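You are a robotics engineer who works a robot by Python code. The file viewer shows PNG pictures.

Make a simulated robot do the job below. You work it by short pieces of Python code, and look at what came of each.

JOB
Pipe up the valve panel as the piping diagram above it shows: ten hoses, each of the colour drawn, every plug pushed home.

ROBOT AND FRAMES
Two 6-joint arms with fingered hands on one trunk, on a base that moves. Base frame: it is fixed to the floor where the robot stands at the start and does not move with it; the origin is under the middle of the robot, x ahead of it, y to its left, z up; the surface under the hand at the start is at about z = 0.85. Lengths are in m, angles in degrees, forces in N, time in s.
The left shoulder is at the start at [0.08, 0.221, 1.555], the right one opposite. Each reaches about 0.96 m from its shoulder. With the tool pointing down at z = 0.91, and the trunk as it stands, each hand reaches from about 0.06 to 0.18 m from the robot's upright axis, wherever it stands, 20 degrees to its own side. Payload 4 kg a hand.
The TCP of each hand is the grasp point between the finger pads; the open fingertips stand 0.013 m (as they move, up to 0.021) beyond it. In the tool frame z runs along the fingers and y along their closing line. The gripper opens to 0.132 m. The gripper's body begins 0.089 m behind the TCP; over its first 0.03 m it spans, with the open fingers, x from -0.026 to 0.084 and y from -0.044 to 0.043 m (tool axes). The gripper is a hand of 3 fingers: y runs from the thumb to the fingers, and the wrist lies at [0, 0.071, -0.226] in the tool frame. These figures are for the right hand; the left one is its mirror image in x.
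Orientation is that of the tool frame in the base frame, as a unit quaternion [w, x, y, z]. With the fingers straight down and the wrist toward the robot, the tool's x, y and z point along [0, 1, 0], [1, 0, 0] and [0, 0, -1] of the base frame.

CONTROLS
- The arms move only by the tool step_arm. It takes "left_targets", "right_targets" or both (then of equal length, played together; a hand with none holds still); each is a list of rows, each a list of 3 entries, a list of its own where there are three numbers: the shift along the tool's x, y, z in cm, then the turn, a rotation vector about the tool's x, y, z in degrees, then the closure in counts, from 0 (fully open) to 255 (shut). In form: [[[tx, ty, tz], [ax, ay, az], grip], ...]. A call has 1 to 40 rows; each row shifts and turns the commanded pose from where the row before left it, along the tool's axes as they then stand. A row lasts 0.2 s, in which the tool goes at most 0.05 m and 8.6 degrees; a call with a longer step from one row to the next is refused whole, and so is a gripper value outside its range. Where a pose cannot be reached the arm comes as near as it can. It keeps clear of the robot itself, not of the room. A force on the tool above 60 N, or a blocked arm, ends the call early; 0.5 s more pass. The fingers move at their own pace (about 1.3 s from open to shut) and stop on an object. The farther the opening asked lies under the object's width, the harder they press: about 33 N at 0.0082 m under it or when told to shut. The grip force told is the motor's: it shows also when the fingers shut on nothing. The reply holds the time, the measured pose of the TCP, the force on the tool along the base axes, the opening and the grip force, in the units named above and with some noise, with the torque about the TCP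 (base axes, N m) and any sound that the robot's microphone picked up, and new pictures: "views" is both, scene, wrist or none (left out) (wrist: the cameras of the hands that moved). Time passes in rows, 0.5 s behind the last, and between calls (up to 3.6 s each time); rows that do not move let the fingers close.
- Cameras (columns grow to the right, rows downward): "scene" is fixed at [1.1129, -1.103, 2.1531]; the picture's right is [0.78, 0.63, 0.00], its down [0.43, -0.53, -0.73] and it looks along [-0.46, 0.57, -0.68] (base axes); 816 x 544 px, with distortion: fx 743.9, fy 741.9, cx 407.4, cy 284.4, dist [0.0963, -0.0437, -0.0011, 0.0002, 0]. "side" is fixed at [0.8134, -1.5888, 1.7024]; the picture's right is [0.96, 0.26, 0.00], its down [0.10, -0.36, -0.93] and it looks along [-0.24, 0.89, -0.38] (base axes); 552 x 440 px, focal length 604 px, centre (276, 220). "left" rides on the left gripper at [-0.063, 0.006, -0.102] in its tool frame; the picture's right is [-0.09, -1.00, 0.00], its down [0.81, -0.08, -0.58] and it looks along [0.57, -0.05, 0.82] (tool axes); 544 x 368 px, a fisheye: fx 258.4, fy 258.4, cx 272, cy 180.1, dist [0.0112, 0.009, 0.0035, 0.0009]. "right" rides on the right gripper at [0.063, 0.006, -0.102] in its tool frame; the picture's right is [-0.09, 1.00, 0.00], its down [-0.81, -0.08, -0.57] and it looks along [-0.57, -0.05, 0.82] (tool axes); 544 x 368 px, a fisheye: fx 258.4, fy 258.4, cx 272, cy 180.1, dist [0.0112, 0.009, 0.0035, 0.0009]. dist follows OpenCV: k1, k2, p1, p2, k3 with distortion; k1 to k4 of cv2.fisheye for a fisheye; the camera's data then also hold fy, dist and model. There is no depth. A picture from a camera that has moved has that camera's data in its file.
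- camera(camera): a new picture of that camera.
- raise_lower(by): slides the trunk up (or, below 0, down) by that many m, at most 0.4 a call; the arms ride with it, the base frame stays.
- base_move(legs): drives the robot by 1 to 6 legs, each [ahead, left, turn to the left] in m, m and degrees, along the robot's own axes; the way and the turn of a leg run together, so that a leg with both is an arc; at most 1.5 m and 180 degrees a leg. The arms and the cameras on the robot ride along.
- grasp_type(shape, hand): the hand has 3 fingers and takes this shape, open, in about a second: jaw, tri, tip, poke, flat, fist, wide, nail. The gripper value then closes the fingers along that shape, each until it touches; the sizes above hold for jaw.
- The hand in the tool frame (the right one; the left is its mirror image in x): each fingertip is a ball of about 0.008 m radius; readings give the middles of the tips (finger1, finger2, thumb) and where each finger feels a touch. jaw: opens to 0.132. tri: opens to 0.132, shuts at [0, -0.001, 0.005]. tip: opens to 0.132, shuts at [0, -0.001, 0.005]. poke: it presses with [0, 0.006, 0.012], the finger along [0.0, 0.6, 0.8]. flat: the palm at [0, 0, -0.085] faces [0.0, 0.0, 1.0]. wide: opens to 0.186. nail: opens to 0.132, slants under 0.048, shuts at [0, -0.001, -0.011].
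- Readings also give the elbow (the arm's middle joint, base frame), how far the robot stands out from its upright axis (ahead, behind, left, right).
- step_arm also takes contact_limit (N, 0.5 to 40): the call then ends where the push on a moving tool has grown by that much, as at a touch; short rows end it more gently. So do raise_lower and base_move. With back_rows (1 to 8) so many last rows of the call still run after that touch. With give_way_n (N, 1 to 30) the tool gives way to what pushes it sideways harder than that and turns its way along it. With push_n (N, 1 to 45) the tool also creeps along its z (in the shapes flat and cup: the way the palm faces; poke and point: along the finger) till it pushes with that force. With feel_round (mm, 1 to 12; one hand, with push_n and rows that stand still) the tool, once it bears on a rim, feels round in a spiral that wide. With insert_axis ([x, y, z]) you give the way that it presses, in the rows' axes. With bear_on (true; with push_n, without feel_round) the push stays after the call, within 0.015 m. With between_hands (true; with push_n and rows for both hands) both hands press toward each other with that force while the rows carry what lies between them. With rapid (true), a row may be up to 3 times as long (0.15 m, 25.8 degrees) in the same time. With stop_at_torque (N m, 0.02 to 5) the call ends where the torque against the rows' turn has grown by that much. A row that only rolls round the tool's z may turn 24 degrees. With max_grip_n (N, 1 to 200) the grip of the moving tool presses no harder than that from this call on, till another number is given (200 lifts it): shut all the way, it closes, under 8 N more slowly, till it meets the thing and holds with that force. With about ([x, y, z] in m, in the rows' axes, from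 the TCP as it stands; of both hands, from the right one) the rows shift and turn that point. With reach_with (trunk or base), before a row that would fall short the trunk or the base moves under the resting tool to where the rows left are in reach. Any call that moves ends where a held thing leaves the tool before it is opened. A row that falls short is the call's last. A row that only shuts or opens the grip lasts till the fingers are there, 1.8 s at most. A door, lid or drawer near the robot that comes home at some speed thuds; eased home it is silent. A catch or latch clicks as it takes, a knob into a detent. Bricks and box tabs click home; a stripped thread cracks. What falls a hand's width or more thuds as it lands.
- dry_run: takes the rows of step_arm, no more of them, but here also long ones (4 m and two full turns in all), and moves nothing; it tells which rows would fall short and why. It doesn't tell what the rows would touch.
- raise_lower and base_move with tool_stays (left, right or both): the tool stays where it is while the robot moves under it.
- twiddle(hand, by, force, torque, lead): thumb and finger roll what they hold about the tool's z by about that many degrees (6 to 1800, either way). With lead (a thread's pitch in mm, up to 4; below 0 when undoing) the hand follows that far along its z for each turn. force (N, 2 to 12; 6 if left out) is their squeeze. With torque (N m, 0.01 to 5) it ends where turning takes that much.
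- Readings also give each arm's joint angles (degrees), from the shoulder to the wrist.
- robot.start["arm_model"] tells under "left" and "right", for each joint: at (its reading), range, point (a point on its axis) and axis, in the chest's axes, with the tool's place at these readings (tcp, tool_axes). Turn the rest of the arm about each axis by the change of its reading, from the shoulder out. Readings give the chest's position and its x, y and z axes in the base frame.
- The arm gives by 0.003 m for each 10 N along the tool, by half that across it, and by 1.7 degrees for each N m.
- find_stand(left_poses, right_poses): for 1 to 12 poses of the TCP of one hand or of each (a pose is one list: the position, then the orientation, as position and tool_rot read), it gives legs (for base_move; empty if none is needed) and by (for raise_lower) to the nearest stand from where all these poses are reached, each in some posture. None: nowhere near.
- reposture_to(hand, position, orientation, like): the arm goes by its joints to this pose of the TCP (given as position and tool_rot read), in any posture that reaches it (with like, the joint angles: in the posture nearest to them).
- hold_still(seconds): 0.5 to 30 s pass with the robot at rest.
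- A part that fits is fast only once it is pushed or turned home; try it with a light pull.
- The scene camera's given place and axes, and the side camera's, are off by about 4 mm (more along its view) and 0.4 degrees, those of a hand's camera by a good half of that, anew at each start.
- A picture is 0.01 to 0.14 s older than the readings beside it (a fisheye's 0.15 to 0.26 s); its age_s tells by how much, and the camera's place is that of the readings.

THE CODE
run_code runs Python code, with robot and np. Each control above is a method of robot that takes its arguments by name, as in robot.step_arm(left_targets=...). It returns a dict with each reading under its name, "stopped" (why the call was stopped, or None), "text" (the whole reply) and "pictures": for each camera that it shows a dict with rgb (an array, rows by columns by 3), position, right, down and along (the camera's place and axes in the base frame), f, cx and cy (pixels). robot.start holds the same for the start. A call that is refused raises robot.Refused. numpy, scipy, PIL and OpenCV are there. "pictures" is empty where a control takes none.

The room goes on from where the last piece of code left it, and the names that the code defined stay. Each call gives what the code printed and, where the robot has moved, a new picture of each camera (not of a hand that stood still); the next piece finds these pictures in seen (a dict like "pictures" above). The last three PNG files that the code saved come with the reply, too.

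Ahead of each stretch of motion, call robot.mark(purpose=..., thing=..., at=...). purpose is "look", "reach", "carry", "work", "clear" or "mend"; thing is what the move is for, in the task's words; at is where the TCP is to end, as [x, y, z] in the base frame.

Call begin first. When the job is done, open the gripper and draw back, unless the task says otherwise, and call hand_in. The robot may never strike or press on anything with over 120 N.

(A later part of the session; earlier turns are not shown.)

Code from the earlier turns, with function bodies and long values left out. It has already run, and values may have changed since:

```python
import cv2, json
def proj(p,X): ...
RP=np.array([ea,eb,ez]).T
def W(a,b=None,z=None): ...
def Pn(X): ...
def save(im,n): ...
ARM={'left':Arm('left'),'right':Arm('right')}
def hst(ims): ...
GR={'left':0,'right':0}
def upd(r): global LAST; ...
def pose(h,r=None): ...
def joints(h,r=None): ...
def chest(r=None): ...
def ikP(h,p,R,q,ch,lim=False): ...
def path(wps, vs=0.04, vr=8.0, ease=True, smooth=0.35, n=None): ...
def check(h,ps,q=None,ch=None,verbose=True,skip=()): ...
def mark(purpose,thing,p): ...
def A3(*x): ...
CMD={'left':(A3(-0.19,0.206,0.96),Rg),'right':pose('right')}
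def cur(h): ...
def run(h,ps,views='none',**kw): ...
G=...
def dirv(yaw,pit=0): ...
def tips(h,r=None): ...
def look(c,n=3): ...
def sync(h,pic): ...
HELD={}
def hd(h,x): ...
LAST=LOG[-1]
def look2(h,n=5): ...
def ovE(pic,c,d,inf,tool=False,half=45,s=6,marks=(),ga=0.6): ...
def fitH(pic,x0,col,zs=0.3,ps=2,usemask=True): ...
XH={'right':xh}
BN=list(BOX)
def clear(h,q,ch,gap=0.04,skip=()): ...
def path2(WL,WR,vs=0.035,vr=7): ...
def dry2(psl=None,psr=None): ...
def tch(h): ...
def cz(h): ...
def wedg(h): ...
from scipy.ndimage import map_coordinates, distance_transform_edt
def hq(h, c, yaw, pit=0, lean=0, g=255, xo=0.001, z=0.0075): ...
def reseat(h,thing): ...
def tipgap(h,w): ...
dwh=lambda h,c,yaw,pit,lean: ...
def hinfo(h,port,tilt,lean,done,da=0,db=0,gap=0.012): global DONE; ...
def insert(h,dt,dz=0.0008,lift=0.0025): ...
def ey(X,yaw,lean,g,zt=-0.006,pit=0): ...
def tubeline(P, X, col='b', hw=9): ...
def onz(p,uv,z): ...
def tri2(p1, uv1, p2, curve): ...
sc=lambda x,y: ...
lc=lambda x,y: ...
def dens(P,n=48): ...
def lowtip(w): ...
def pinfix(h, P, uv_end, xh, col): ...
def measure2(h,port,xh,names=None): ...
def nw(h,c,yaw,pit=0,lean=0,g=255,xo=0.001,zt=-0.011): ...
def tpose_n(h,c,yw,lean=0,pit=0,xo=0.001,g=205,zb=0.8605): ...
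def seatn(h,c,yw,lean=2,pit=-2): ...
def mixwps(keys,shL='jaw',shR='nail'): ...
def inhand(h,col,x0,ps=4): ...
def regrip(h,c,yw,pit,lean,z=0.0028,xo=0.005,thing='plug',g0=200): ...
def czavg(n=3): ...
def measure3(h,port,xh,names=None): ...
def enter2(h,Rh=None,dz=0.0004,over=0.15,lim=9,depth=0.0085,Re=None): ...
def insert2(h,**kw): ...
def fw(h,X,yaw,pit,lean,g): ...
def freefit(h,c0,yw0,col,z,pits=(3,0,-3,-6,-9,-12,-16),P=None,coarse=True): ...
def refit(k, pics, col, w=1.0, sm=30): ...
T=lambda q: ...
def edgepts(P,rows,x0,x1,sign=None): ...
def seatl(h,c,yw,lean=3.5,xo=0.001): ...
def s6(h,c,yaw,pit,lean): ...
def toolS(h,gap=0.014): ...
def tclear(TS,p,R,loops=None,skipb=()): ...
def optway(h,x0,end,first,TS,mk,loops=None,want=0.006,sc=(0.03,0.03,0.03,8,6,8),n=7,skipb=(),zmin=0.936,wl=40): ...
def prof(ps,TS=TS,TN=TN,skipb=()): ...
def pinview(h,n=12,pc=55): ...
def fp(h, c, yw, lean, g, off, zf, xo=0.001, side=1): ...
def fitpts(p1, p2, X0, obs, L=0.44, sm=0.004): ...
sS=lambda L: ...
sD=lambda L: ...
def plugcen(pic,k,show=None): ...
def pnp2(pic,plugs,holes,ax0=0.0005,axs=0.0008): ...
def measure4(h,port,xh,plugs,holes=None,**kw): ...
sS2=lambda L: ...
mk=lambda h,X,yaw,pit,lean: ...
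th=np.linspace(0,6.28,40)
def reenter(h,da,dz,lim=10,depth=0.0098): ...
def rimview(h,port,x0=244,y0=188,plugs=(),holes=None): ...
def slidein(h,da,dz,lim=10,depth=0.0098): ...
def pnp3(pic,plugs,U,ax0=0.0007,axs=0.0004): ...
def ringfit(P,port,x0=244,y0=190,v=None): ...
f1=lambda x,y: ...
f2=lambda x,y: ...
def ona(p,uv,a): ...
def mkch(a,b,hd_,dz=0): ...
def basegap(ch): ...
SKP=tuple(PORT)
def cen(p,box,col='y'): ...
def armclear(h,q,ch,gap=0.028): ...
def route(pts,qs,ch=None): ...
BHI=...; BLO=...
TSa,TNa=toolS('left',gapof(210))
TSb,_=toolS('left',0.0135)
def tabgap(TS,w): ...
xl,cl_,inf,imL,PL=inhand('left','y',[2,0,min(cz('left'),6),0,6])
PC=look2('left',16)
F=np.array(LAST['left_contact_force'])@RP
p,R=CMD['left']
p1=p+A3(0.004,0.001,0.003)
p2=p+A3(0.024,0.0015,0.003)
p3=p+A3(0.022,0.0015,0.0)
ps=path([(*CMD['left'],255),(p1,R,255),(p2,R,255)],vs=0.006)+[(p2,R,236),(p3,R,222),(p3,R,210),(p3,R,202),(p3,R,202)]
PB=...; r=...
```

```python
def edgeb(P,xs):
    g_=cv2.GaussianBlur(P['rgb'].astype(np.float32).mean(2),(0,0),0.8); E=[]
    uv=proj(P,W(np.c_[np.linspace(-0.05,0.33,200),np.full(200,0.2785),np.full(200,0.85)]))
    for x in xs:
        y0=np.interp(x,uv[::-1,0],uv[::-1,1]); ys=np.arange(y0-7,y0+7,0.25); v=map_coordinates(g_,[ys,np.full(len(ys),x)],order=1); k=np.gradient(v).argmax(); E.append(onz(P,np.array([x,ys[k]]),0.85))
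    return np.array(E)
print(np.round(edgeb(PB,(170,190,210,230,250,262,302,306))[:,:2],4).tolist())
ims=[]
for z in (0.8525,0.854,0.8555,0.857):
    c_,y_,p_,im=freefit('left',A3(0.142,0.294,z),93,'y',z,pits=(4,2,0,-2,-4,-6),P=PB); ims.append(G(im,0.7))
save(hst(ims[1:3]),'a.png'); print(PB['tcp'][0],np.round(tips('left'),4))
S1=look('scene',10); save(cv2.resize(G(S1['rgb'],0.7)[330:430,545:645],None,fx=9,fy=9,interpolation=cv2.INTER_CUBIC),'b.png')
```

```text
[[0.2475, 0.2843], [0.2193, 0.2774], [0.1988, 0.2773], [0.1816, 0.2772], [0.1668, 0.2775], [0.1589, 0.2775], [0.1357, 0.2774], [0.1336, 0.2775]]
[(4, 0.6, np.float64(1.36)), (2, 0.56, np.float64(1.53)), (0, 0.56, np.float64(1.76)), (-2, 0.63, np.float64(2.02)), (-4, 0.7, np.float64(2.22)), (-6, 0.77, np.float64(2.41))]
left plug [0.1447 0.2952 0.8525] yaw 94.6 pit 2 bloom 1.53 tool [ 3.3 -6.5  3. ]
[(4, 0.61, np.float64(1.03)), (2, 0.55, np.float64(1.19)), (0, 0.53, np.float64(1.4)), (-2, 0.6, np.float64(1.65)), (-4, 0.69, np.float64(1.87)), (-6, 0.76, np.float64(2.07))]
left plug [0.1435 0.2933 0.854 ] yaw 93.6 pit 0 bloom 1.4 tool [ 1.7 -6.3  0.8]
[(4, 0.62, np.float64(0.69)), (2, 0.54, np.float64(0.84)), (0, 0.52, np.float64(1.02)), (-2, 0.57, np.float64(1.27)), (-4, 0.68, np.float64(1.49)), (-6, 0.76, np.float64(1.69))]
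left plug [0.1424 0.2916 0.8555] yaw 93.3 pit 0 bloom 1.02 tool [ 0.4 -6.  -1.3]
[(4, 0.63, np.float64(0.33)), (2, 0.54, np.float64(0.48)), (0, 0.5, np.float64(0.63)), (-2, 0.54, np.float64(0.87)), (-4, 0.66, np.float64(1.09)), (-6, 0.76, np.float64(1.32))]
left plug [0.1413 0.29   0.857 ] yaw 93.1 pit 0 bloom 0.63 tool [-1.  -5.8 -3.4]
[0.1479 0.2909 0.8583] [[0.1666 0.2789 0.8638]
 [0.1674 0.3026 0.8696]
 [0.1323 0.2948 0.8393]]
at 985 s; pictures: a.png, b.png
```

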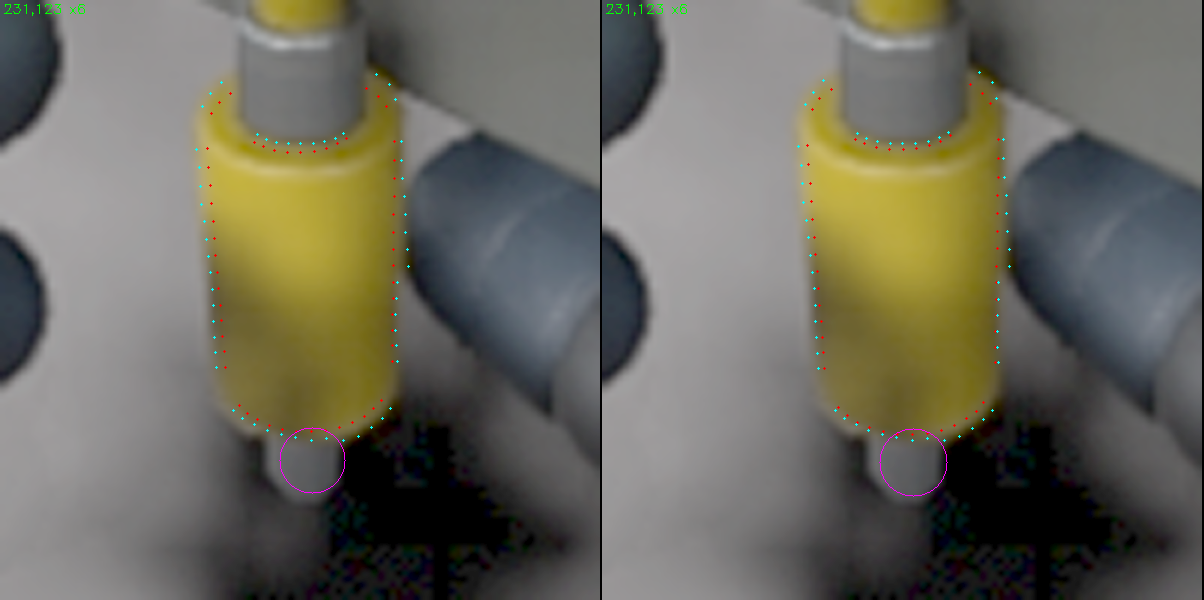

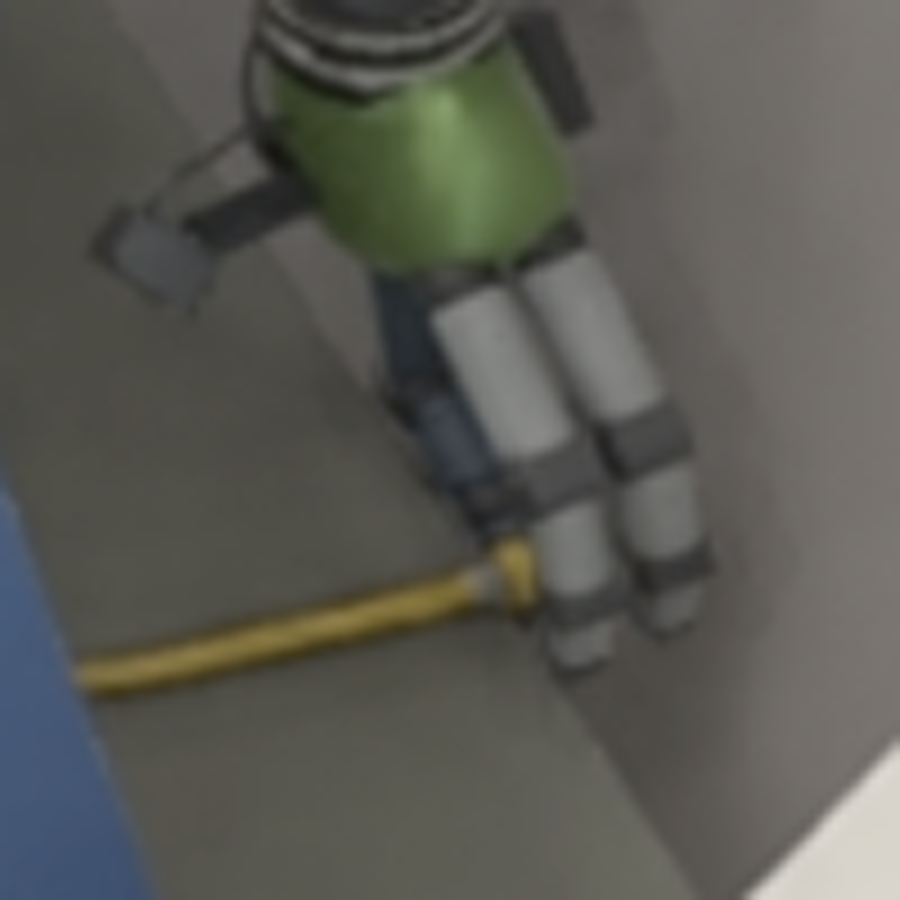

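```python
S1=look('scene',30)
def cline(p,z0,bs,a0,half):
    # a-position (on plane z0) of the yellow tube's middle at each b
    f=np.clip((p['rgb'][...,0].astype(float)+p['rgb'][...,1])/2-p['rgb'][...,2],0,None); out=[]
    for b in bs:
        A_=np.arange(a0-half,a0+half,0.0002); v=np.mean([map_coordinates(f,proj(p,W(np.c_[A_,np.full(len(A_),b+db),np.full(len(A_),z0)]))[:,::-1].T,order=1) for db in(-0.002,0,0.002)],0)
        bg=np.percentile(v,15); w=np.clip(v-bg-0.3*(v.max()-bg),0,0.25*(v.max()-bg)); out.append((w*A_).sum()/w.sum())
    return np.array(out)
bs=np.arange(0.205,0.266,0.01); aL=cline(PB,0.853,bs,0.139,0.014); bs2=np.arange(0.185,0.266,0.01); aS=cline(S1,0.853,bs2,0.139,0.016)
oL=Pn(PB['position']); oS=Pn(S1['position']); kL=(0.14-oL[0])/(oL[2]-0.853); kS=(oS[0]-0.14)/(oS[2]-0.853)
print(np.round(aL*1000,1),np.round(aS*1000,1),kL,kS); print('dz',np.round((aL-np.interp(bs,bs2,aS))/(kL+kS)*1000,1))
tp_=tips('left'); im=cv2.resize(G(S1['rgb'],0.7)[370:415,580:630],None,fx=20,fy=20,interpolation=cv2.INTER_CUBIC); p,R=PB['tcp']
for t in np.array([[-0.012,0.0215,0.005],[0.012,0.0215,0.005]]):
    X=p+R@t; q=proj(S1,W(X)); cv2.circle(im,(int((q[0]-580+.5)*20),int((q[1]-370+.5)*20)),int(0.008/np.linalg.norm(oS-X)*743*20),(255,0,0),1)
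for z,c,col in((0.854,A3(0.1435,0.2933,0.854),(0,255,0)),(0.857,A3(0.1413,0.29,0.857),(0,0,255))):
    for q in proj(S1,W(c-A3(0,0.013,0)+0.007*np.c_[np.cos(th),0*th,np.sin(th)])): cv2.circle(im,(int((q[0]-580+.5)*20),int((q[1]-370+.5)*20)),1,col,-1)
save(im,'a.png')
```

```text
[  nan   nan 142.8 143.5 144.6 145.3 145.9] [139.5 140.2 140.4 140.7 141.1 141.6 141.8 142.1 141.9] 0.718702205210562 0.6500182183085123
dz [nan nan 1.2 1.4 2.1 2.4 2.9]
at 985 s; pictures: a.png
```

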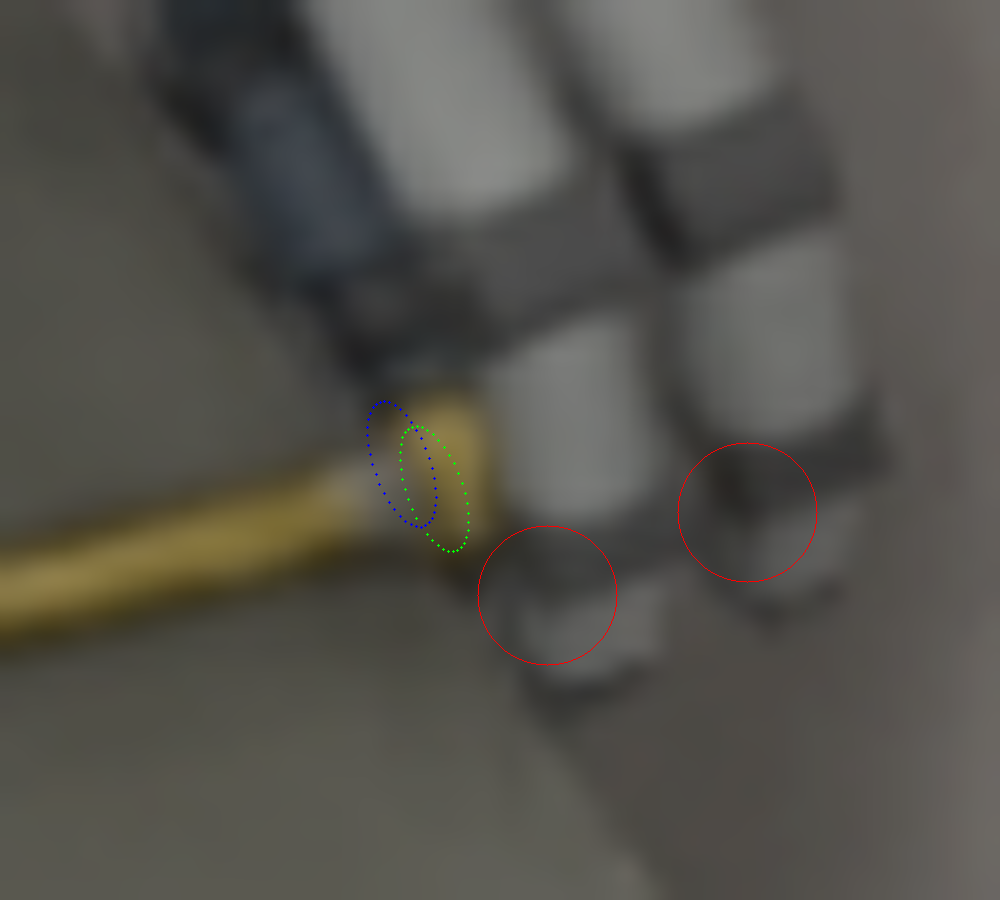

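```python
EBK=0.2775; sync('left',PB); cY=A3(0.141,0.2894,0.8575)
wg=hq('left',cY,92,9,39,206,0.002,0.0034); print(np.round((wg[0]-CMD['left'][0])*1000,1),tabgap(TSa,wg),tabgap(TSb,wg))
ps=path([cur('left'),wg],vs=0.004,vr=4,ease=False)+[(wg[0],wg[1],208)]; o=check('left',ps,skip=SKP)
mark('mend','yellow hose, far plug: grip at the right depth',wg[0]); r=run('left',ps); print(np.round(np.array(r['left_contact_force'])@RP,1)); tch('left')
PB=look2('left',16); c_,y_,p_,im=freefit('left',cY,92,'y',0.8575,pits=(4,2,0,-2),P=PB); save(G(im,0.7),'a.png'); print(np.round(edgeb(PB,(210,230,250,300))[:,:2],4).tolist())
```

```text
[-8.1 -4.   2.2] (0.0, 4) (0.7, 4)
left n 4 ikerr 0.0000 margin 33.6@0 [ 21.  27.  36. -11. -61.  -4.] maxstep 1 clear 0.007 wrist-wall@0 end [ 21.  25.  38. -10. -64.  -4.]
[ 0.1 -0.4 -0.3]
left gap 24.2 gf 0.0 tips [[21.6, 4.4], [19.1, 5.6], [-21.2, 4.0]] d [None, None, [-9.3, -14.1, -21.8]]  
[(4, 0.55, np.float64(0.12)), (2, 0.45, np.float64(0.22)), (0, 0.4, np.float64(0.37)), (-2, 0.51, np.float64(0.57))]
left plug [0.1423 0.2912 0.8575] yaw 93.0 pit 0 bloom 0.37 tool [ 1.6 -1.   3.7]
[[0.1945, 0.2787], [0.1773, 0.2791], [0.1623, 0.279], [0.1313, 0.2797]]
at 986 s; pictures: scene, left, side, a.png
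```

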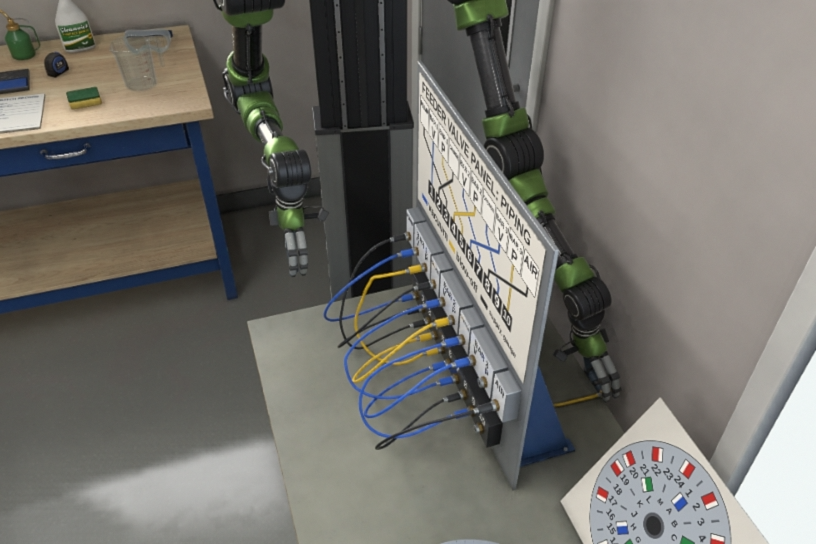

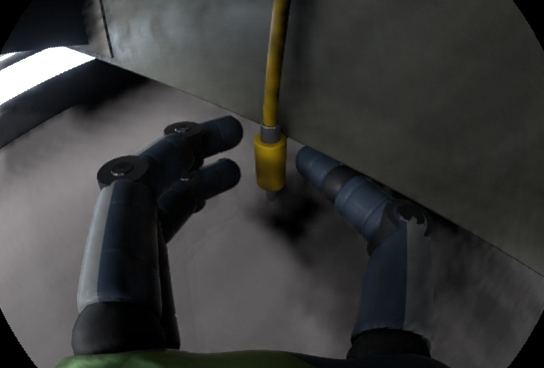

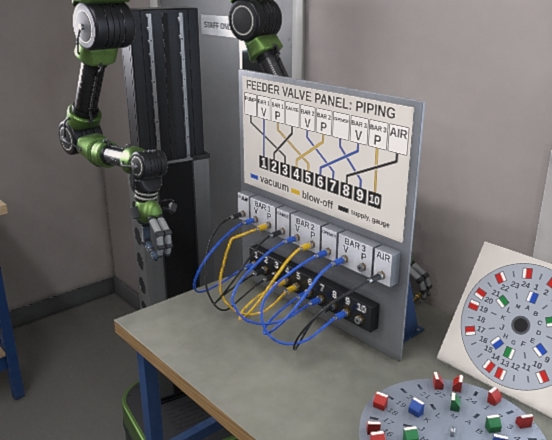

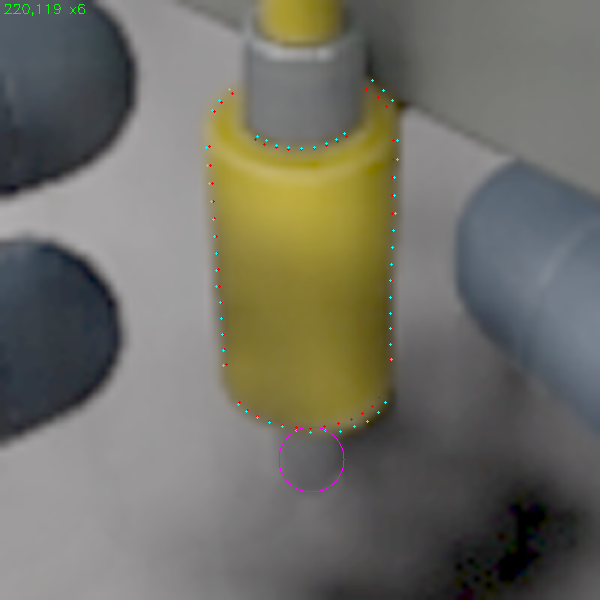

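```python
import inspect
P=look2('left',5); save(cv2.resize(P['rgb'],None,fx=2,fy=2,interpolation=cv2.INTER_CUBIC),'a.png')
S1=look('scene',3); D1=look('side',3); save(hst([S1['rgb'],D1['rgb']]),'b.png')
print(pose('left'),CMD['left'],GR,joints('left'),chest())
print(LAST['text'])
```

```text
(array([0.1399, 0.2891, 0.8602]), array([[-0.0312,  0.7787,  0.6266],
       [ 0.9871, -0.0744,  0.1416],
       [ 0.1569,  0.623 , -0.7663]])) (array([0.1408, 0.289 , 0.8607]), array([[-0.0299,  0.7792,  0.6261],
       [ 0.9873, -0.0747,  0.1401],
       [ 0.156 ,  0.6223, -0.7671]])) {'left': 208, 'right': 200} [ 21.5  24.5  39.8 -10.1 -64.1  -4.7] (array([-0.5376, -0.0426,  1.5854]), array([[ 0.983 ,  0.1835,  0.0014],
       [-0.1835,  0.983 ,  0.0002],
       [-0.0013, -0.0005,  1.    ]]))
clock: 986.0
left_position: [0.8032, -0.0248, 0.8602]
left_tool_rot: [0.254, 0.831, 0.44, 0.229]
left_contact_force: [-0.1, -0.4, -0.3]
left_moment: [-0.05, 0.01, -0.02]
left_finger_gap: 0.0242
left_grasp_force: 0.0
left_shape: jaw
left_fingertips: [[-0.0116, 0.0216, 0.0044], [0.0125, 0.0191, 0.0056], [-0.0006, -0.0212, 0.004]]
left_touch: [-, -, [-0.0099, -0.0353, -0.0178]]
left_joint angles: [21.5, 24.5, 0.0, 39.8, -10.1, -64.1, -4.7]
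left_elbow: [0.442, 0.0999, 1.2611]
right_position: [0.127, -0.2765, 1.019]
right_tool_rot: [0.269, 0.839, 0.466, 0.087]
right_contact_force: [0.0, 0.3, -0.8]
right_moment: [-0.02, 0.01, 0.03]
right_finger_gap: 0.0267
right_grasp_force: 0.0
right_shape: jaw
right_fingertips: [[0.012, 0.0222, 0.0046], [-0.0119, 0.0221, 0.005], [-0.0005, -0.0234, 0.0037]]
right_joint angles: [-14.7, -37.0, 0.0, 130.8, -5.4, -101.7, 4.8]
right_elbow: [-0.2109, -0.0565, 1.2612]
left joints allow a turn about the tool's z of: [150.0, -180.0]
trunk travel left (down, up): [-0.838, 0.002]
robot x, y, heading: [0.0536, 0.0626, -43.5]
stands out: [0.646, 0.29, 0.475, 0.332]
chest position: [0.054, 0.0634, 1.5854]
chest axes: [[0.7269, -0.6867, -0.0013], [0.6867, 0.7269, -0.0005], [0.0013, -0.0006, 1.0]]
at 986 s; pictures: a.png, b.png
```

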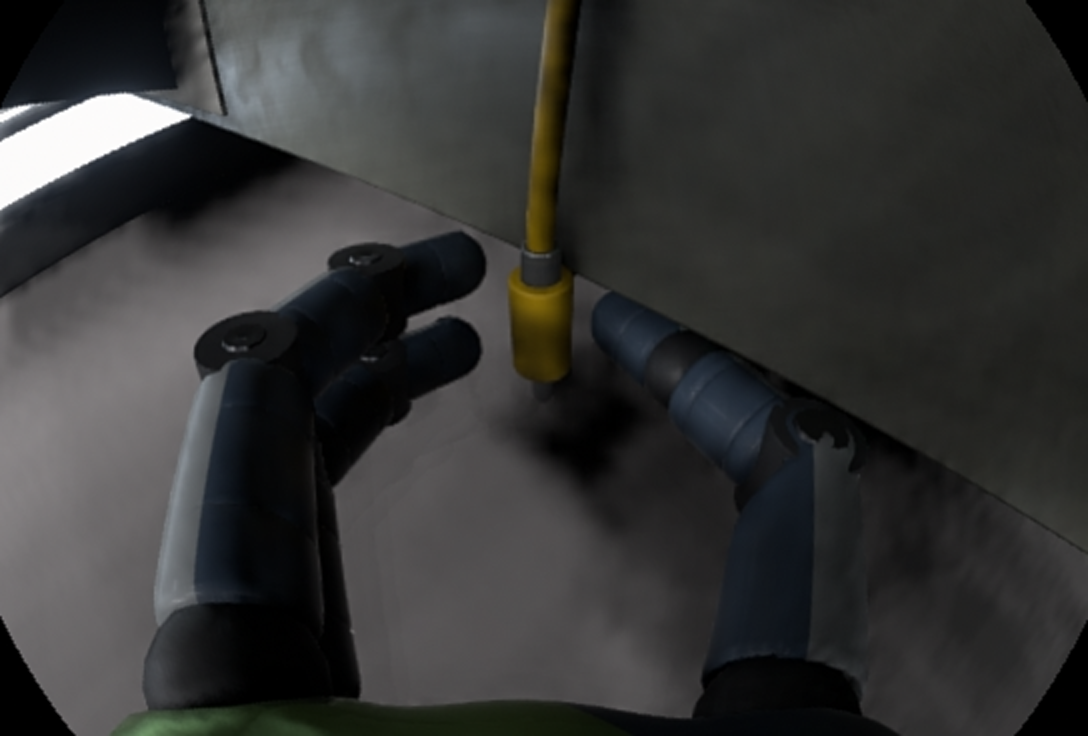

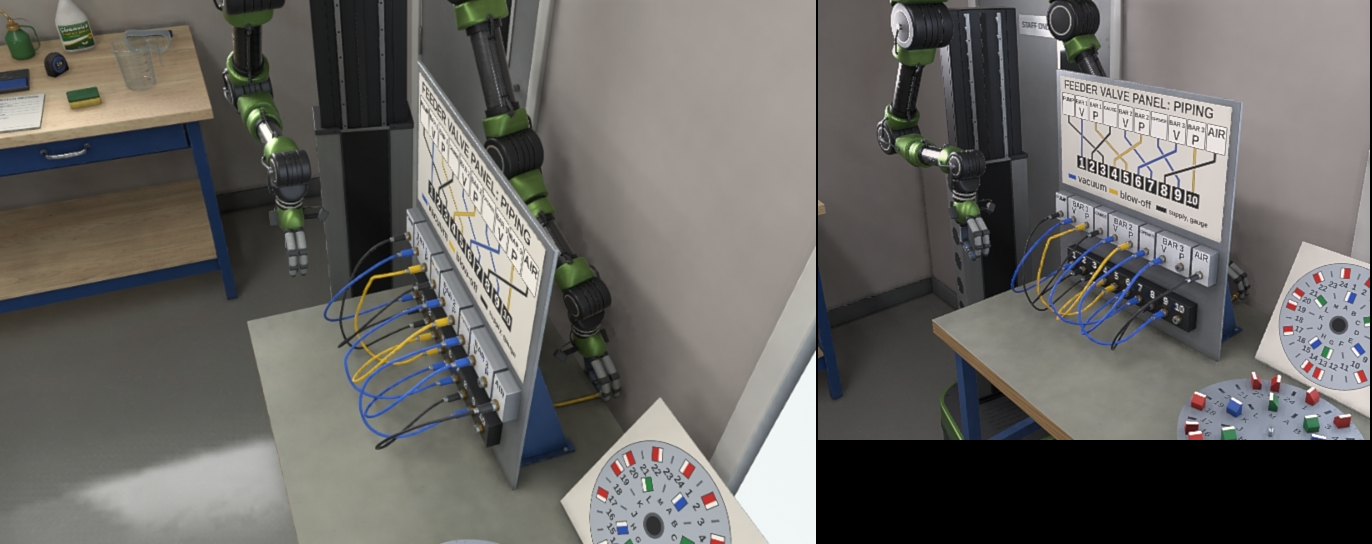

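```python
P=look2('left',6); pt,Rt=P['tcp']; print(pt)
ims=[]
for z0 in (1.5,3.7,6,8):
    xh,inf=fitH(P,[1.6,-1.0,z0,0,8],'y',zs=0.3,ps=6); cc,dd=hd('left',xh); c=pt+Rt@cc; d=Rt@dd
    print(z0,np.round(xh,1),inf['bloom'],inf['rms'],c,'yaw %.1f pit %.1f'%(np.degrees(np.arctan2(d[1],d[0])),np.degrees(np.arcsin(d[2]))))
    ims.append(ovE(P,cc,dd,inf,True,half=50,s=4))
save(hst(ims),'a.png')
print(tips('left'))
```

```text
[0.1408 0.289  0.8607]
1.5 [ 0.2 -0.9  1.4 -6.4  6. ] -0.03 0.39 [0.141  0.2895 0.8591] yaw 93.0 pit 0.3
3.7 [ 1.5 -1.   3.6 -6.5  5.5] 0.29 0.41 [0.1422 0.2911 0.8576] yaw 93.3 pit 0.6
6 [ 3.  -1.1  5.8 -6.6  5. ] 0.6 0.43 [0.1435 0.2928 0.8561] yaw 93.7 pit 1.0
8 [ 4.3 -1.2  7.8 -6.6  4.4] 0.86 0.45 [0.1446 0.2944 0.8547] yaw 94.1 pit 1.4
[[0.1598 0.2766 0.8685]
 [0.1579 0.3008 0.8698]
 [0.1259 0.2906 0.8438]]
at 986 s; pictures: a.png
```

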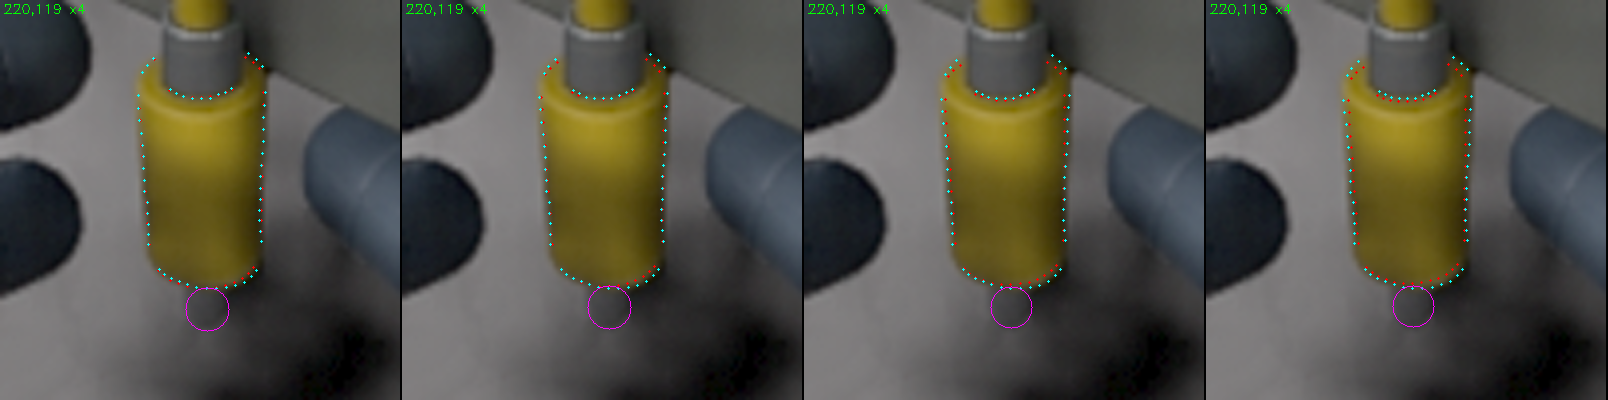

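```python
sync('left',P); p,R=CMD['left']; p1=p+R@A3(0,0,0.0005)
mark('mend','yellow hose behind the panel: grip its plug',p1)
r=run('left',[(p,R,217),(p1,R,228),(p1,R,255),(p1,R,255),(p1,R,255)],max_grip_n=13); tch('left'); print('cz %.1f wedge %.0f'%(cz('left'),wedg('left')),'F',np.round(np.array(r['left_contact_force'])@RP,1))
xh,c,inf,im,P=inhand('left','y',[1.6,-0.5,min(cz('left'),6),-4,4]); save(hst([im,G(P['rgb'])]),'a.png')
```

```text
left gap 15.5 gf 13.4 tips [[14.6, 3.8], [14.0, 3.6], [-12.0, 1.2]] d [[-1.4, -4.9, 0.3], [-1.1, -6.4, -0.2], [0.8, 6.9, 0.8]]  
cz 2.9 wedge 4 F [0.4 0.7 1.8]
left tool [ 0.8  1.5  2.9 -0.9  6.6] bloom 0.04 rms 0.34 plug [0.1441 0.2898 0.8596] yaw 88.3 pitch 3.3
at 987 s; pictures: scene, left, side, a.png
```

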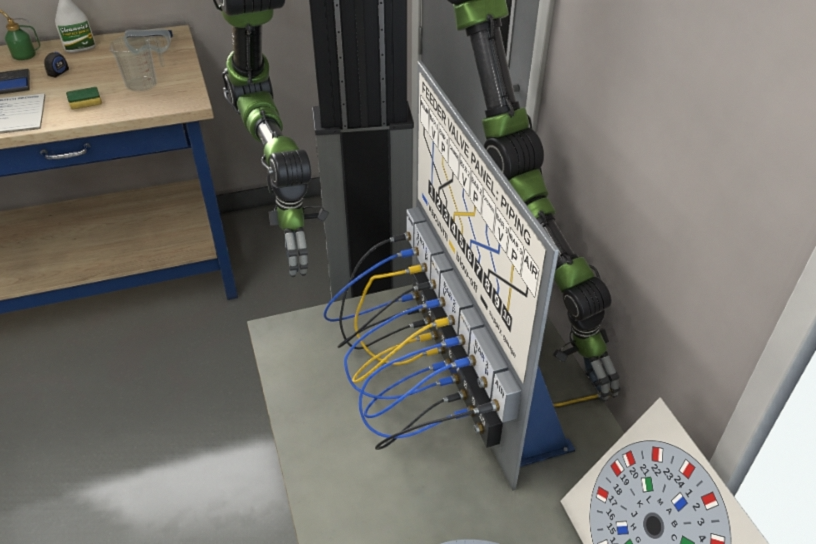

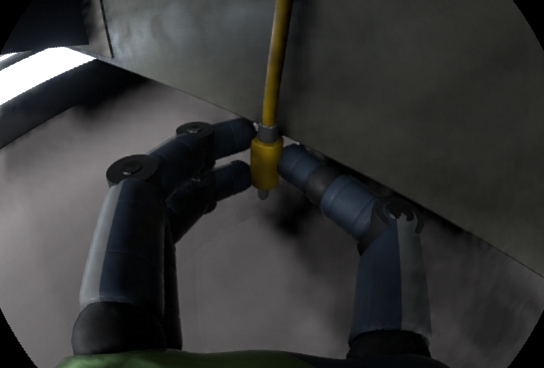

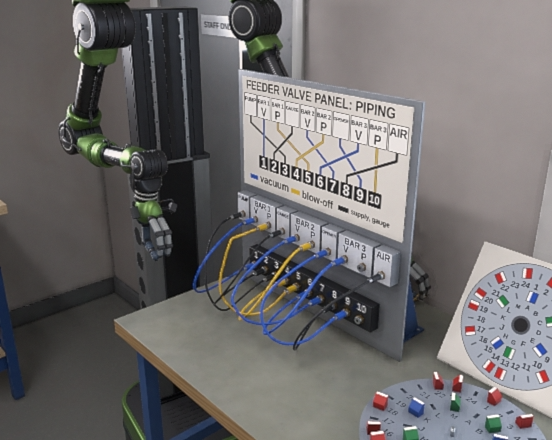

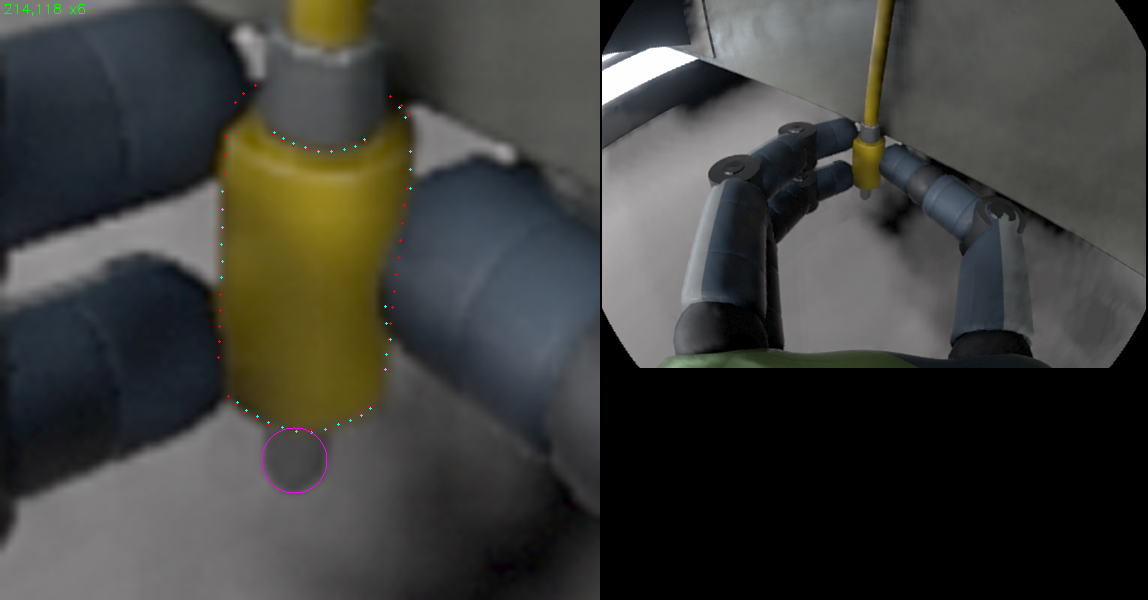

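```python
XH['left']=xh; HELD['left']=hd('left',xh)
for n_,lo,hi in zip(BN,BLO,BHI): print(n_,lo,hi)
print(robot.start['arm_model']['left'].keys() if hasattr(robot.start['arm_model']['left'],'keys') else '')
print([ (j['range']) for j in robot.start['arm_model']['left']['joints']] if 'joints' in robot.start['arm_model']['left'] else robot.start['arm_model']['left'])
```

```text
wall [-3.     0.327  0.   ] [3. 1. 3.]
table [-0.3305 -0.42    0.8   ] [1.2   0.277 0.85 ]
panel [-0.29  -0.002  0.85 ] [0.3   0.012 1.475]
topblk [-0.28   -0.0325  1.055 ] [0.276 0.    1.137]
botblk [-0.226  -0.0325  0.913 ] [0.216 0.    0.985]
braceL1 [-0.255  0.     0.85 ] [-0.222  0.165  0.9  ]
braceL2 [-0.245  0.     0.85 ] [-0.232  0.135  1.02 ]
braceL3 [-0.245  0.     0.85 ] [-0.232  0.09   1.1  ]
card [0.35 0.06 0.85] [0.85 0.25 1.2 ]
dial [ 0.395 -0.33   0.85 ] [0.8  0.06 0.97]
weight [ 0.345 -0.4    0.85 ] [ 0.41  -0.335  0.885]
bench [-2. -2.  0.] [-1.19 -0.36  1.1 ]
handle [-0.53   0.264  0.9  ] [-0.47  0.33  1.29]
doorframe [-0.45   0.312  0.   ] [-0.33  0.33  2.1 ]
braceL4 [-0.245  0.     0.85 ] [-0.232  0.062  1.15 ]
braceL5 [-0.245  0.     0.85 ] [-0.232  0.044  1.26 ]
dict_keys(['at', 'range', 'point', 'axis', 'slides', 'tcp', 'tool_axes'])
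{'at': [-12.3, 15.1, 0.0, 90.1, 9.71, -115.35, 13.28], 'range': [[-107.0, 107.0], [-66.0, 124.0], [0.0, 0.0], [2.0, 147.0], [-164.0, 164.0], [-115.0, 115.0], [-172.0, 172.0]], 'point': [[0.075, 0.2221, 0.1038], [0.0754, 0.222, 0.0002], [0.1043, 0.2157, -0.1083], [0.2077, 0.1931, -0.3515], [0.3206, 0.1685, -0.3591], [0.5397, 0.1208, -0.2974], [0.5253, 0.113, -0.3655]], 'axis': [[-0.003, 0.0008, 1.0], [-0.213, -0.9771, 0.0001], [0.0, 0.0, 0.0], [-0.213, -0.9771, 0.0001], [-0.9421, 0.2053, -0.2652], [-0.2536, -0.9535, 0.1627], [0.205, 0.1114, 0.9724]], 'slides': [False, False, False, False, False, False, False], 'tcp': [0.5838, 0.0916, -0.5279], 'tool_axes': [[0.0297, 0.9923, -0.1199], [0.8812, 0.0307, 0.4717], [0.4718, -0.1197, -0.8736]]}
at 987 s; pictures: none, as the robot has not moved
```

```python
ch=chest(); q0=joints('left'); res=[]
def hang(c,yaw,pit):
    th=np.radians(90-pit); off=0.085*np.sin(th/2)/np.sin(np.pi/4); dep=0.5-0.035*(1-np.cos(th/2))/(1-np.cos(np.pi/4))
    return np.array(c)-dirv(yaw,0)*off-A3(0,0,dep)
import itertools,time
t0=time.time()
for a,b,z,yaw,pit,lean in itertools.product((-0.12,-0.04,0.04,0.1),(0.17,0.21),(1.36,1.42),(75,90,105),(10,35),(45,65,85)):
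    w=hq('left',A3(a,b,z),yaw,pit,lean,255,0.001,0.003); q,e=ikP('left',w[0],w[1],q0,ch)
    if e>0.001: continue
    m=ARM['left'].margin(q)
    if m<3: continue
    cl=clear('left',q,ch,0.014,SKP); res.append((cl[0],round(m),(a,b,z,yaw,pit,lean),cl[1:],np.round(q).tolist(),np.round(hang((a,b,z),yaw,pit),2).tolist()))
res.sort(key=lambda x:-x[0]); print(len(res),time.time()-t0)
for x in res[:40]: print(x)
```

```text
29 1.2126061916351318
(0.0359, 10, (0.1, 0.21, 1.36, 75, 35, 85), ('shoulder', 'doorframe'), [21.0, 0.0, 137.0, -4.0, -82.0, -42.0], [0.09, 0.16, 0.87])
(0.0359, 6, (0.1, 0.21, 1.42, 75, 35, 85), ('shoulder', 'doorframe'), [21.0, 8.0, 141.0, -4.0, -95.0, -43.0], [0.09, 0.16, 0.93])
(0.0358, 10, (0.1, 0.17, 1.36, 75, 10, 85), ('shoulder', 'doorframe'), [20.0, 3.0, 137.0, 10.0, -95.0, -23.0], [0.08, 0.1, 0.89])
(0.0358, 7, (0.1, 0.17, 1.42, 75, 10, 85), ('shoulder', 'doorframe'), [20.0, 12.0, 140.0, 11.0, -107.0, -21.0], [0.08, 0.1, 0.95])
(0.0357, 11, (0.1, 0.17, 1.36, 90, 35, 85), ('shoulder', 'doorframe'), [2.0, 1.0, 136.0, -30.0, -89.0, -20.0], [0.1, 0.11, 0.87])
(0.0357, 7, (0.1, 0.17, 1.42, 90, 35, 85), ('shoulder', 'doorframe'), [2.0, 9.0, 140.0, -31.0, -100.0, -26.0], [0.1, 0.11, 0.93])
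(0.0356, 4, (0.1, 0.17, 1.36, 75, 35, 65), ('shoulder', 'doorframe'), [4.0, 11.0, 136.0, -29.0, -111.0, -36.0], [0.09, 0.12, 0.87])
(0.0356, 9, (0.1, 0.21, 1.36, 90, 10, 85), ('shoulder', 'doorframe'), [17.0, 2.0, 138.0, -3.0, -94.0, -12.0], [0.1, 0.13, 0.89])
(0.0356, 6, (0.1, 0.21, 1.42, 90, 10, 85), ('shoulder', 'doorframe'), [17.0, 11.0, 141.0, -3.0, -106.0, -12.0], [0.1, 0.13, 0.95])
(0.0355, 11, (0.1, 0.21, 1.36, 105, 10, 85), ('shoulder', 'doorframe'), [6.0, 4.0, 136.0, -21.0, -97.0, 5.0], [0.12, 0.14, 0.89])
(0.0354, 9, (0.1, 0.17, 1.36, 75, 35, 85), ('shoulder', 'doorframe'), [13.0, -1.0, 138.0, -10.0, -83.0, -37.0], [0.09, 0.12, 0.87])
(0.0354, 9, (0.1, 0.17, 1.36, 90, 10, 85), ('shoulder', 'doorframe'), [9.0, 2.0, 138.0, -8.0, -95.0, -7.0], [0.1, 0.09, 0.89])
(0.0354, 5, (0.1, 0.17, 1.42, 75, 35, 85), ('shoulder', 'doorframe'), [13.0, 8.0, 142.0, -10.0, -95.0, -39.0], [0.09, 0.12, 0.93])
(0.0354, 6, (0.1, 0.17, 1.42, 90, 10, 85), ('shoulder', 'doorframe'), [9.0, 11.0, 141.0, -9.0, -107.0, -9.0], [0.1, 0.09, 0.95])
(0.0354, 6, (0.1, 0.21, 1.36, 75, 35, 65), ('shoulder', 'doorframe'), [11.0, 11.0, 136.0, -24.0, -109.0, -40.0], [0.09, 0.16, 0.87])
(0.0354, 10, (0.1, 0.21, 1.36, 90, 35, 85), ('shoulder', 'doorframe'), [10.0, 0.0, 137.0, -25.0, -87.0, -24.0], [0.1, 0.15, 0.87])
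(0.0354, 6, (0.1, 0.21, 1.42, 90, 35, 85), ('shoulder', 'doorframe'), [10.0, 8.0, 141.0, -25.0, -98.0, -29.0], [0.1, 0.15, 0.93])
(0.0337, 7, (0.1, 0.21, 1.42, 105, 10, 85), ('elbow', 'braceL5'), [6.0, 12.0, 139.0, -22.0, -108.0, 0.0], [0.12, 0.14, 0.95])
(0.0239, 11, (0.1, 0.21, 1.42, 105, 35, 85), ('wrist', 'panel'), [-0.0, 12.0, 136.0, -44.0, -104.0, -18.0], [0.11, 0.16, 0.93])
(0.023, 5, (0.04, 0.21, 1.36, 105, 35, 85), ('wrist', 'panel'), [-2.0, -4.0, 142.0, -44.0, -97.0, -9.0], [0.05, 0.16, 0.87])
(0.023, 15, (0.1, 0.21, 1.36, 105, 35, 85), ('wrist', 'panel'), [0.0, 4.0, 132.0, -42.0, -96.0, -10.0], [0.11, 0.16, 0.87])
(0.0221, 6, (0.1, 0.17, 1.42, 105, 10, 85), ('wrist', 'panel'), [-1.0, 13.0, 138.0, -27.0, -109.0, 4.0], [0.12, 0.1, 0.95])
(0.0154, 12, (0.1, 0.17, 1.36, 105, 10, 85), ('wrist', 'panel'), [-1.0, 5.0, 135.0, -26.0, -99.0, 9.0], [0.12, 0.1, 0.89])
(0.0063, 12, (0.1, 0.21, 1.36, 75, 10, 85), ('wrist', 'wall'), [27.0, 4.0, 135.0, 15.0, -96.0, -28.0], [0.08, 0.14, 0.89])
(0.0061, 8, (0.1, 0.21, 1.42, 75, 10, 85), ('wrist', 'wall'), [27.0, 13.0, 139.0, 16.0, -107.0, -25.0], [0.08, 0.14, 0.95])
(-0.0152, 3, (0.04, 0.17, 1.42, 105, 35, 85), ('wrist', 'panel'), [-10.0, 6.0, 144.0, -52.0, -110.0, -16.0], [0.05, 0.12, 0.93])
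(-0.0153, 9, (0.1, 0.17, 1.42, 105, 35, 85), ('wrist', 'panel'), [-7.0, 13.0, 134.0, -49.0, -106.0, -15.0], [0.11, 0.12, 0.93])
(-0.0169, 7, (0.04, 0.17, 1.36, 105, 35, 85), ('wrist', 'panel'), [-10.0, -3.0, 140.0, -49.0, -101.0, -6.0], [0.05, 0.12, 0.87])
(-0.0169, 16, (0.1, 0.17, 1.36, 105, 35, 85), ('wrist', 'panel'), [-7.0, 5.0, 131.0, -47.0, -99.0, -6.0], [0.11, 0.12, 0.87])
at 987 s; pictures: none, as the robot has not moved
```

```python
def hw(c,yaw,pit,lean): return hq('left',A3(*c),yaw,pit,lean,255,0.001,0.003)
p,R=CMD['left']
WL=[cur('left'),(p+A3(0,-0.003,0.018),R,255),hw((0.135,0.262,0.925),91,14,44),hw((0.115,0.228,1.06),90,26,57),hw((0.095,0.228,1.25),89,40,74),hw((0.1,0.235,1.41),88,45,85)]
psl=path2(WL,WL,vs=0.028,vr=6)[0]
o=check('left',psl,skip=SKP); print([c for c in o['C']])
qL=o['Q'][-1]; print(hang((0.1,0.235,1.41),88,45))
pts=[(-0.66,-0.072,-3.5),(-0.80,-0.125,0),(-0.87,-0.2,0),(-0.84,-0.45,8),(-0.62,-0.70,40),(-0.28,-0.78,75)]
legs,chE=route(pts,{'left':qL,'right':joints('right')})
dry2(psl)
```

```text
left n 25 ikerr 0.0000 margin 7.3@24 [ 14.   5. 140. -26. -89. -38.] maxstep 10 clear 0.006 wrist-wall@0 end [ 14.   5. 140. -26. -89. -38.]
[(0.0063, 'wrist', 'wall'), (0.0116, 'wrist', 'wall'), (0.0313, 'wrist', 'wall'), (0.0355, 'shoulder', 'doorframe'), (0.0355, 'shoulder', 'doorframe'), (0.0354, 'shoulder', 'doorframe'), (0.0354, 'shoulder', 'doorframe'), (0.0354, 'shoulder', 'doorframe'), (0.0354, 'shoulder', 'doorframe'), (0.0354, 'shoulder', 'doorframe'), (0.0354, 'shoulder', 'doorframe'), (0.0354, 'elbow', 'handle'), (0.0305, 'elbow', 'handle'), (0.0265, 'elbow', 'handle'), (0.0238, 'elbow', 'handle'), (0.0226, 'elbow', 'handle'), (0.0229, 'elbow', 'handle'), (0.025, 'elbow', 'handle'), (0.0281, 'elbow', 'handle'), (0.0325, 'elbow', 'handle'),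 (0.0354, 'shoulder', 'doorframe'), (0.0354, 'shoulder', 'doorframe'), (0.0354, 'shoulder', 'doorframe'), (0.0354, 'shoulder', 'doorframe'), (0.0354, 'shoulder', 'doorframe')]
[0.0984 0.189  0.9191]
(-0.66, -0.072, -3.5) base 0.054 bench 0.23 [(0.008, 'finger', 'wall'), (0.093, 'tip', 'loop')] [-0.06  0.28  1.41]
(-0.8, -0.125, 0) base 0.123 bench 0.10 [(0.009, 'finger', 'wall'), (0.162, 'finger', 'loop')] [-0.23  0.26  1.41]
(-0.87, -0.2, 0) base 0.188 bench 0.03 [(0.034, 'finger', 'wall'), (0.189, 'elbow', 'bench')] [-0.3   0.19  1.41]
(-0.84, -0.45, 8) base 0.276 bench 0.03 [(0.014, 'tip', 'panel'), (0.192, 'elbow', 'bench')] [-0.33  0.01  1.41]
(-0.62, -0.7, 40) base 0.217 bench 0.05 [(0.024, 'tip', 'panel'), (0.264, 'elbow', 'bench')] [-0.43 -0.03  1.41]
(-0.28, -0.78, 75) base 0.147 bench 0.27 [(0.127, 'tip', 'panel'), (0.278, 'tip', 'loop')] [-0.51 -0.13  1.41]
dry: every row is in reach
at 987 s; pictures: scene, side
```

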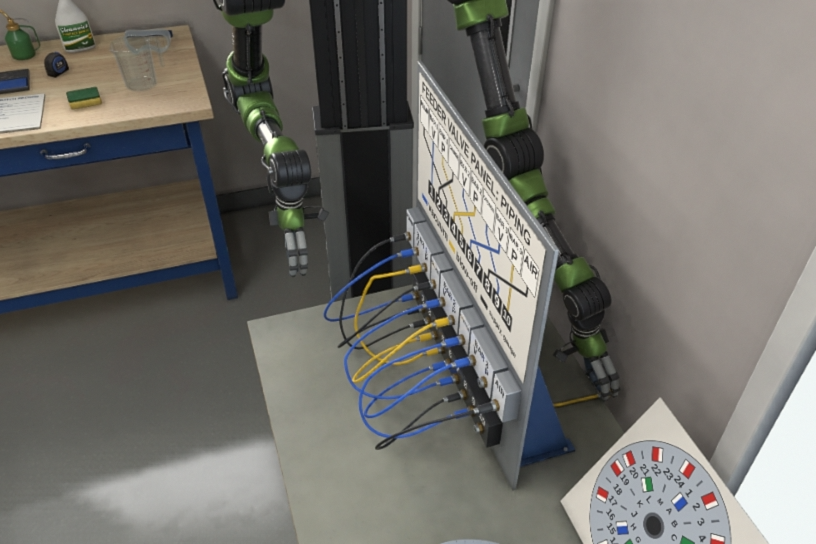

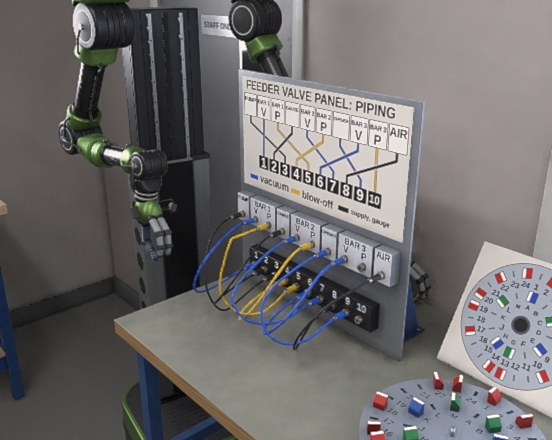

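```python
p,R=CMD['left']
WL=[cur('left'),(p+A3(0,-0.003,0.018),R,255),hw((0.135,0.262,0.925),91,14,44),hw((0.118,0.226,1.06),90,26,57),hw((0.105,0.222,1.25),89,40,74),hw((0.1,0.228,1.41),88,47,85)]
psl=path2(WL,WL,vs=0.024,vr=6)[0]
o=check('left',psl,skip=SKP); print(min(o['C'][2:]))
if dry2(psl):
    mark('mend','yellow hose: lift it out from behind the panel',psl[-1][0]); r=run('left',psl,max_grip_n=13); tch('left'); print('cz %.1f wedge %.0f'%(cz('left'),wedg('left')),r['left_contact_force'],joints('left'))
```

```text
left n 29 ikerr 0.0000 margin 7.4@28 [ 12.   5. 140. -28. -88. -38.] maxstep 8 clear 0.006 wrist-wall@0 end [ 12.   5. 140. -28. -88. -38.]
(0.0242, 'wrist', 'wall')
dry: every row is in reach
left gap 14.3 gf 12.7 tips [[13.0, 4.4], [14.0, 3.6], [-12.0, 3.1]] d [[0.4, -5.8, -0.9], [-0.3, -5.3, 0.4], [-0.6, 6.1, 0.4]]  
cz 3.6 wedge 1 [-0.5, -0.7, 0.3] [ 11.7   4.8 140.  -28.7 -88.4 -38.4]
at 994 s; pictures: scene, left, side
```

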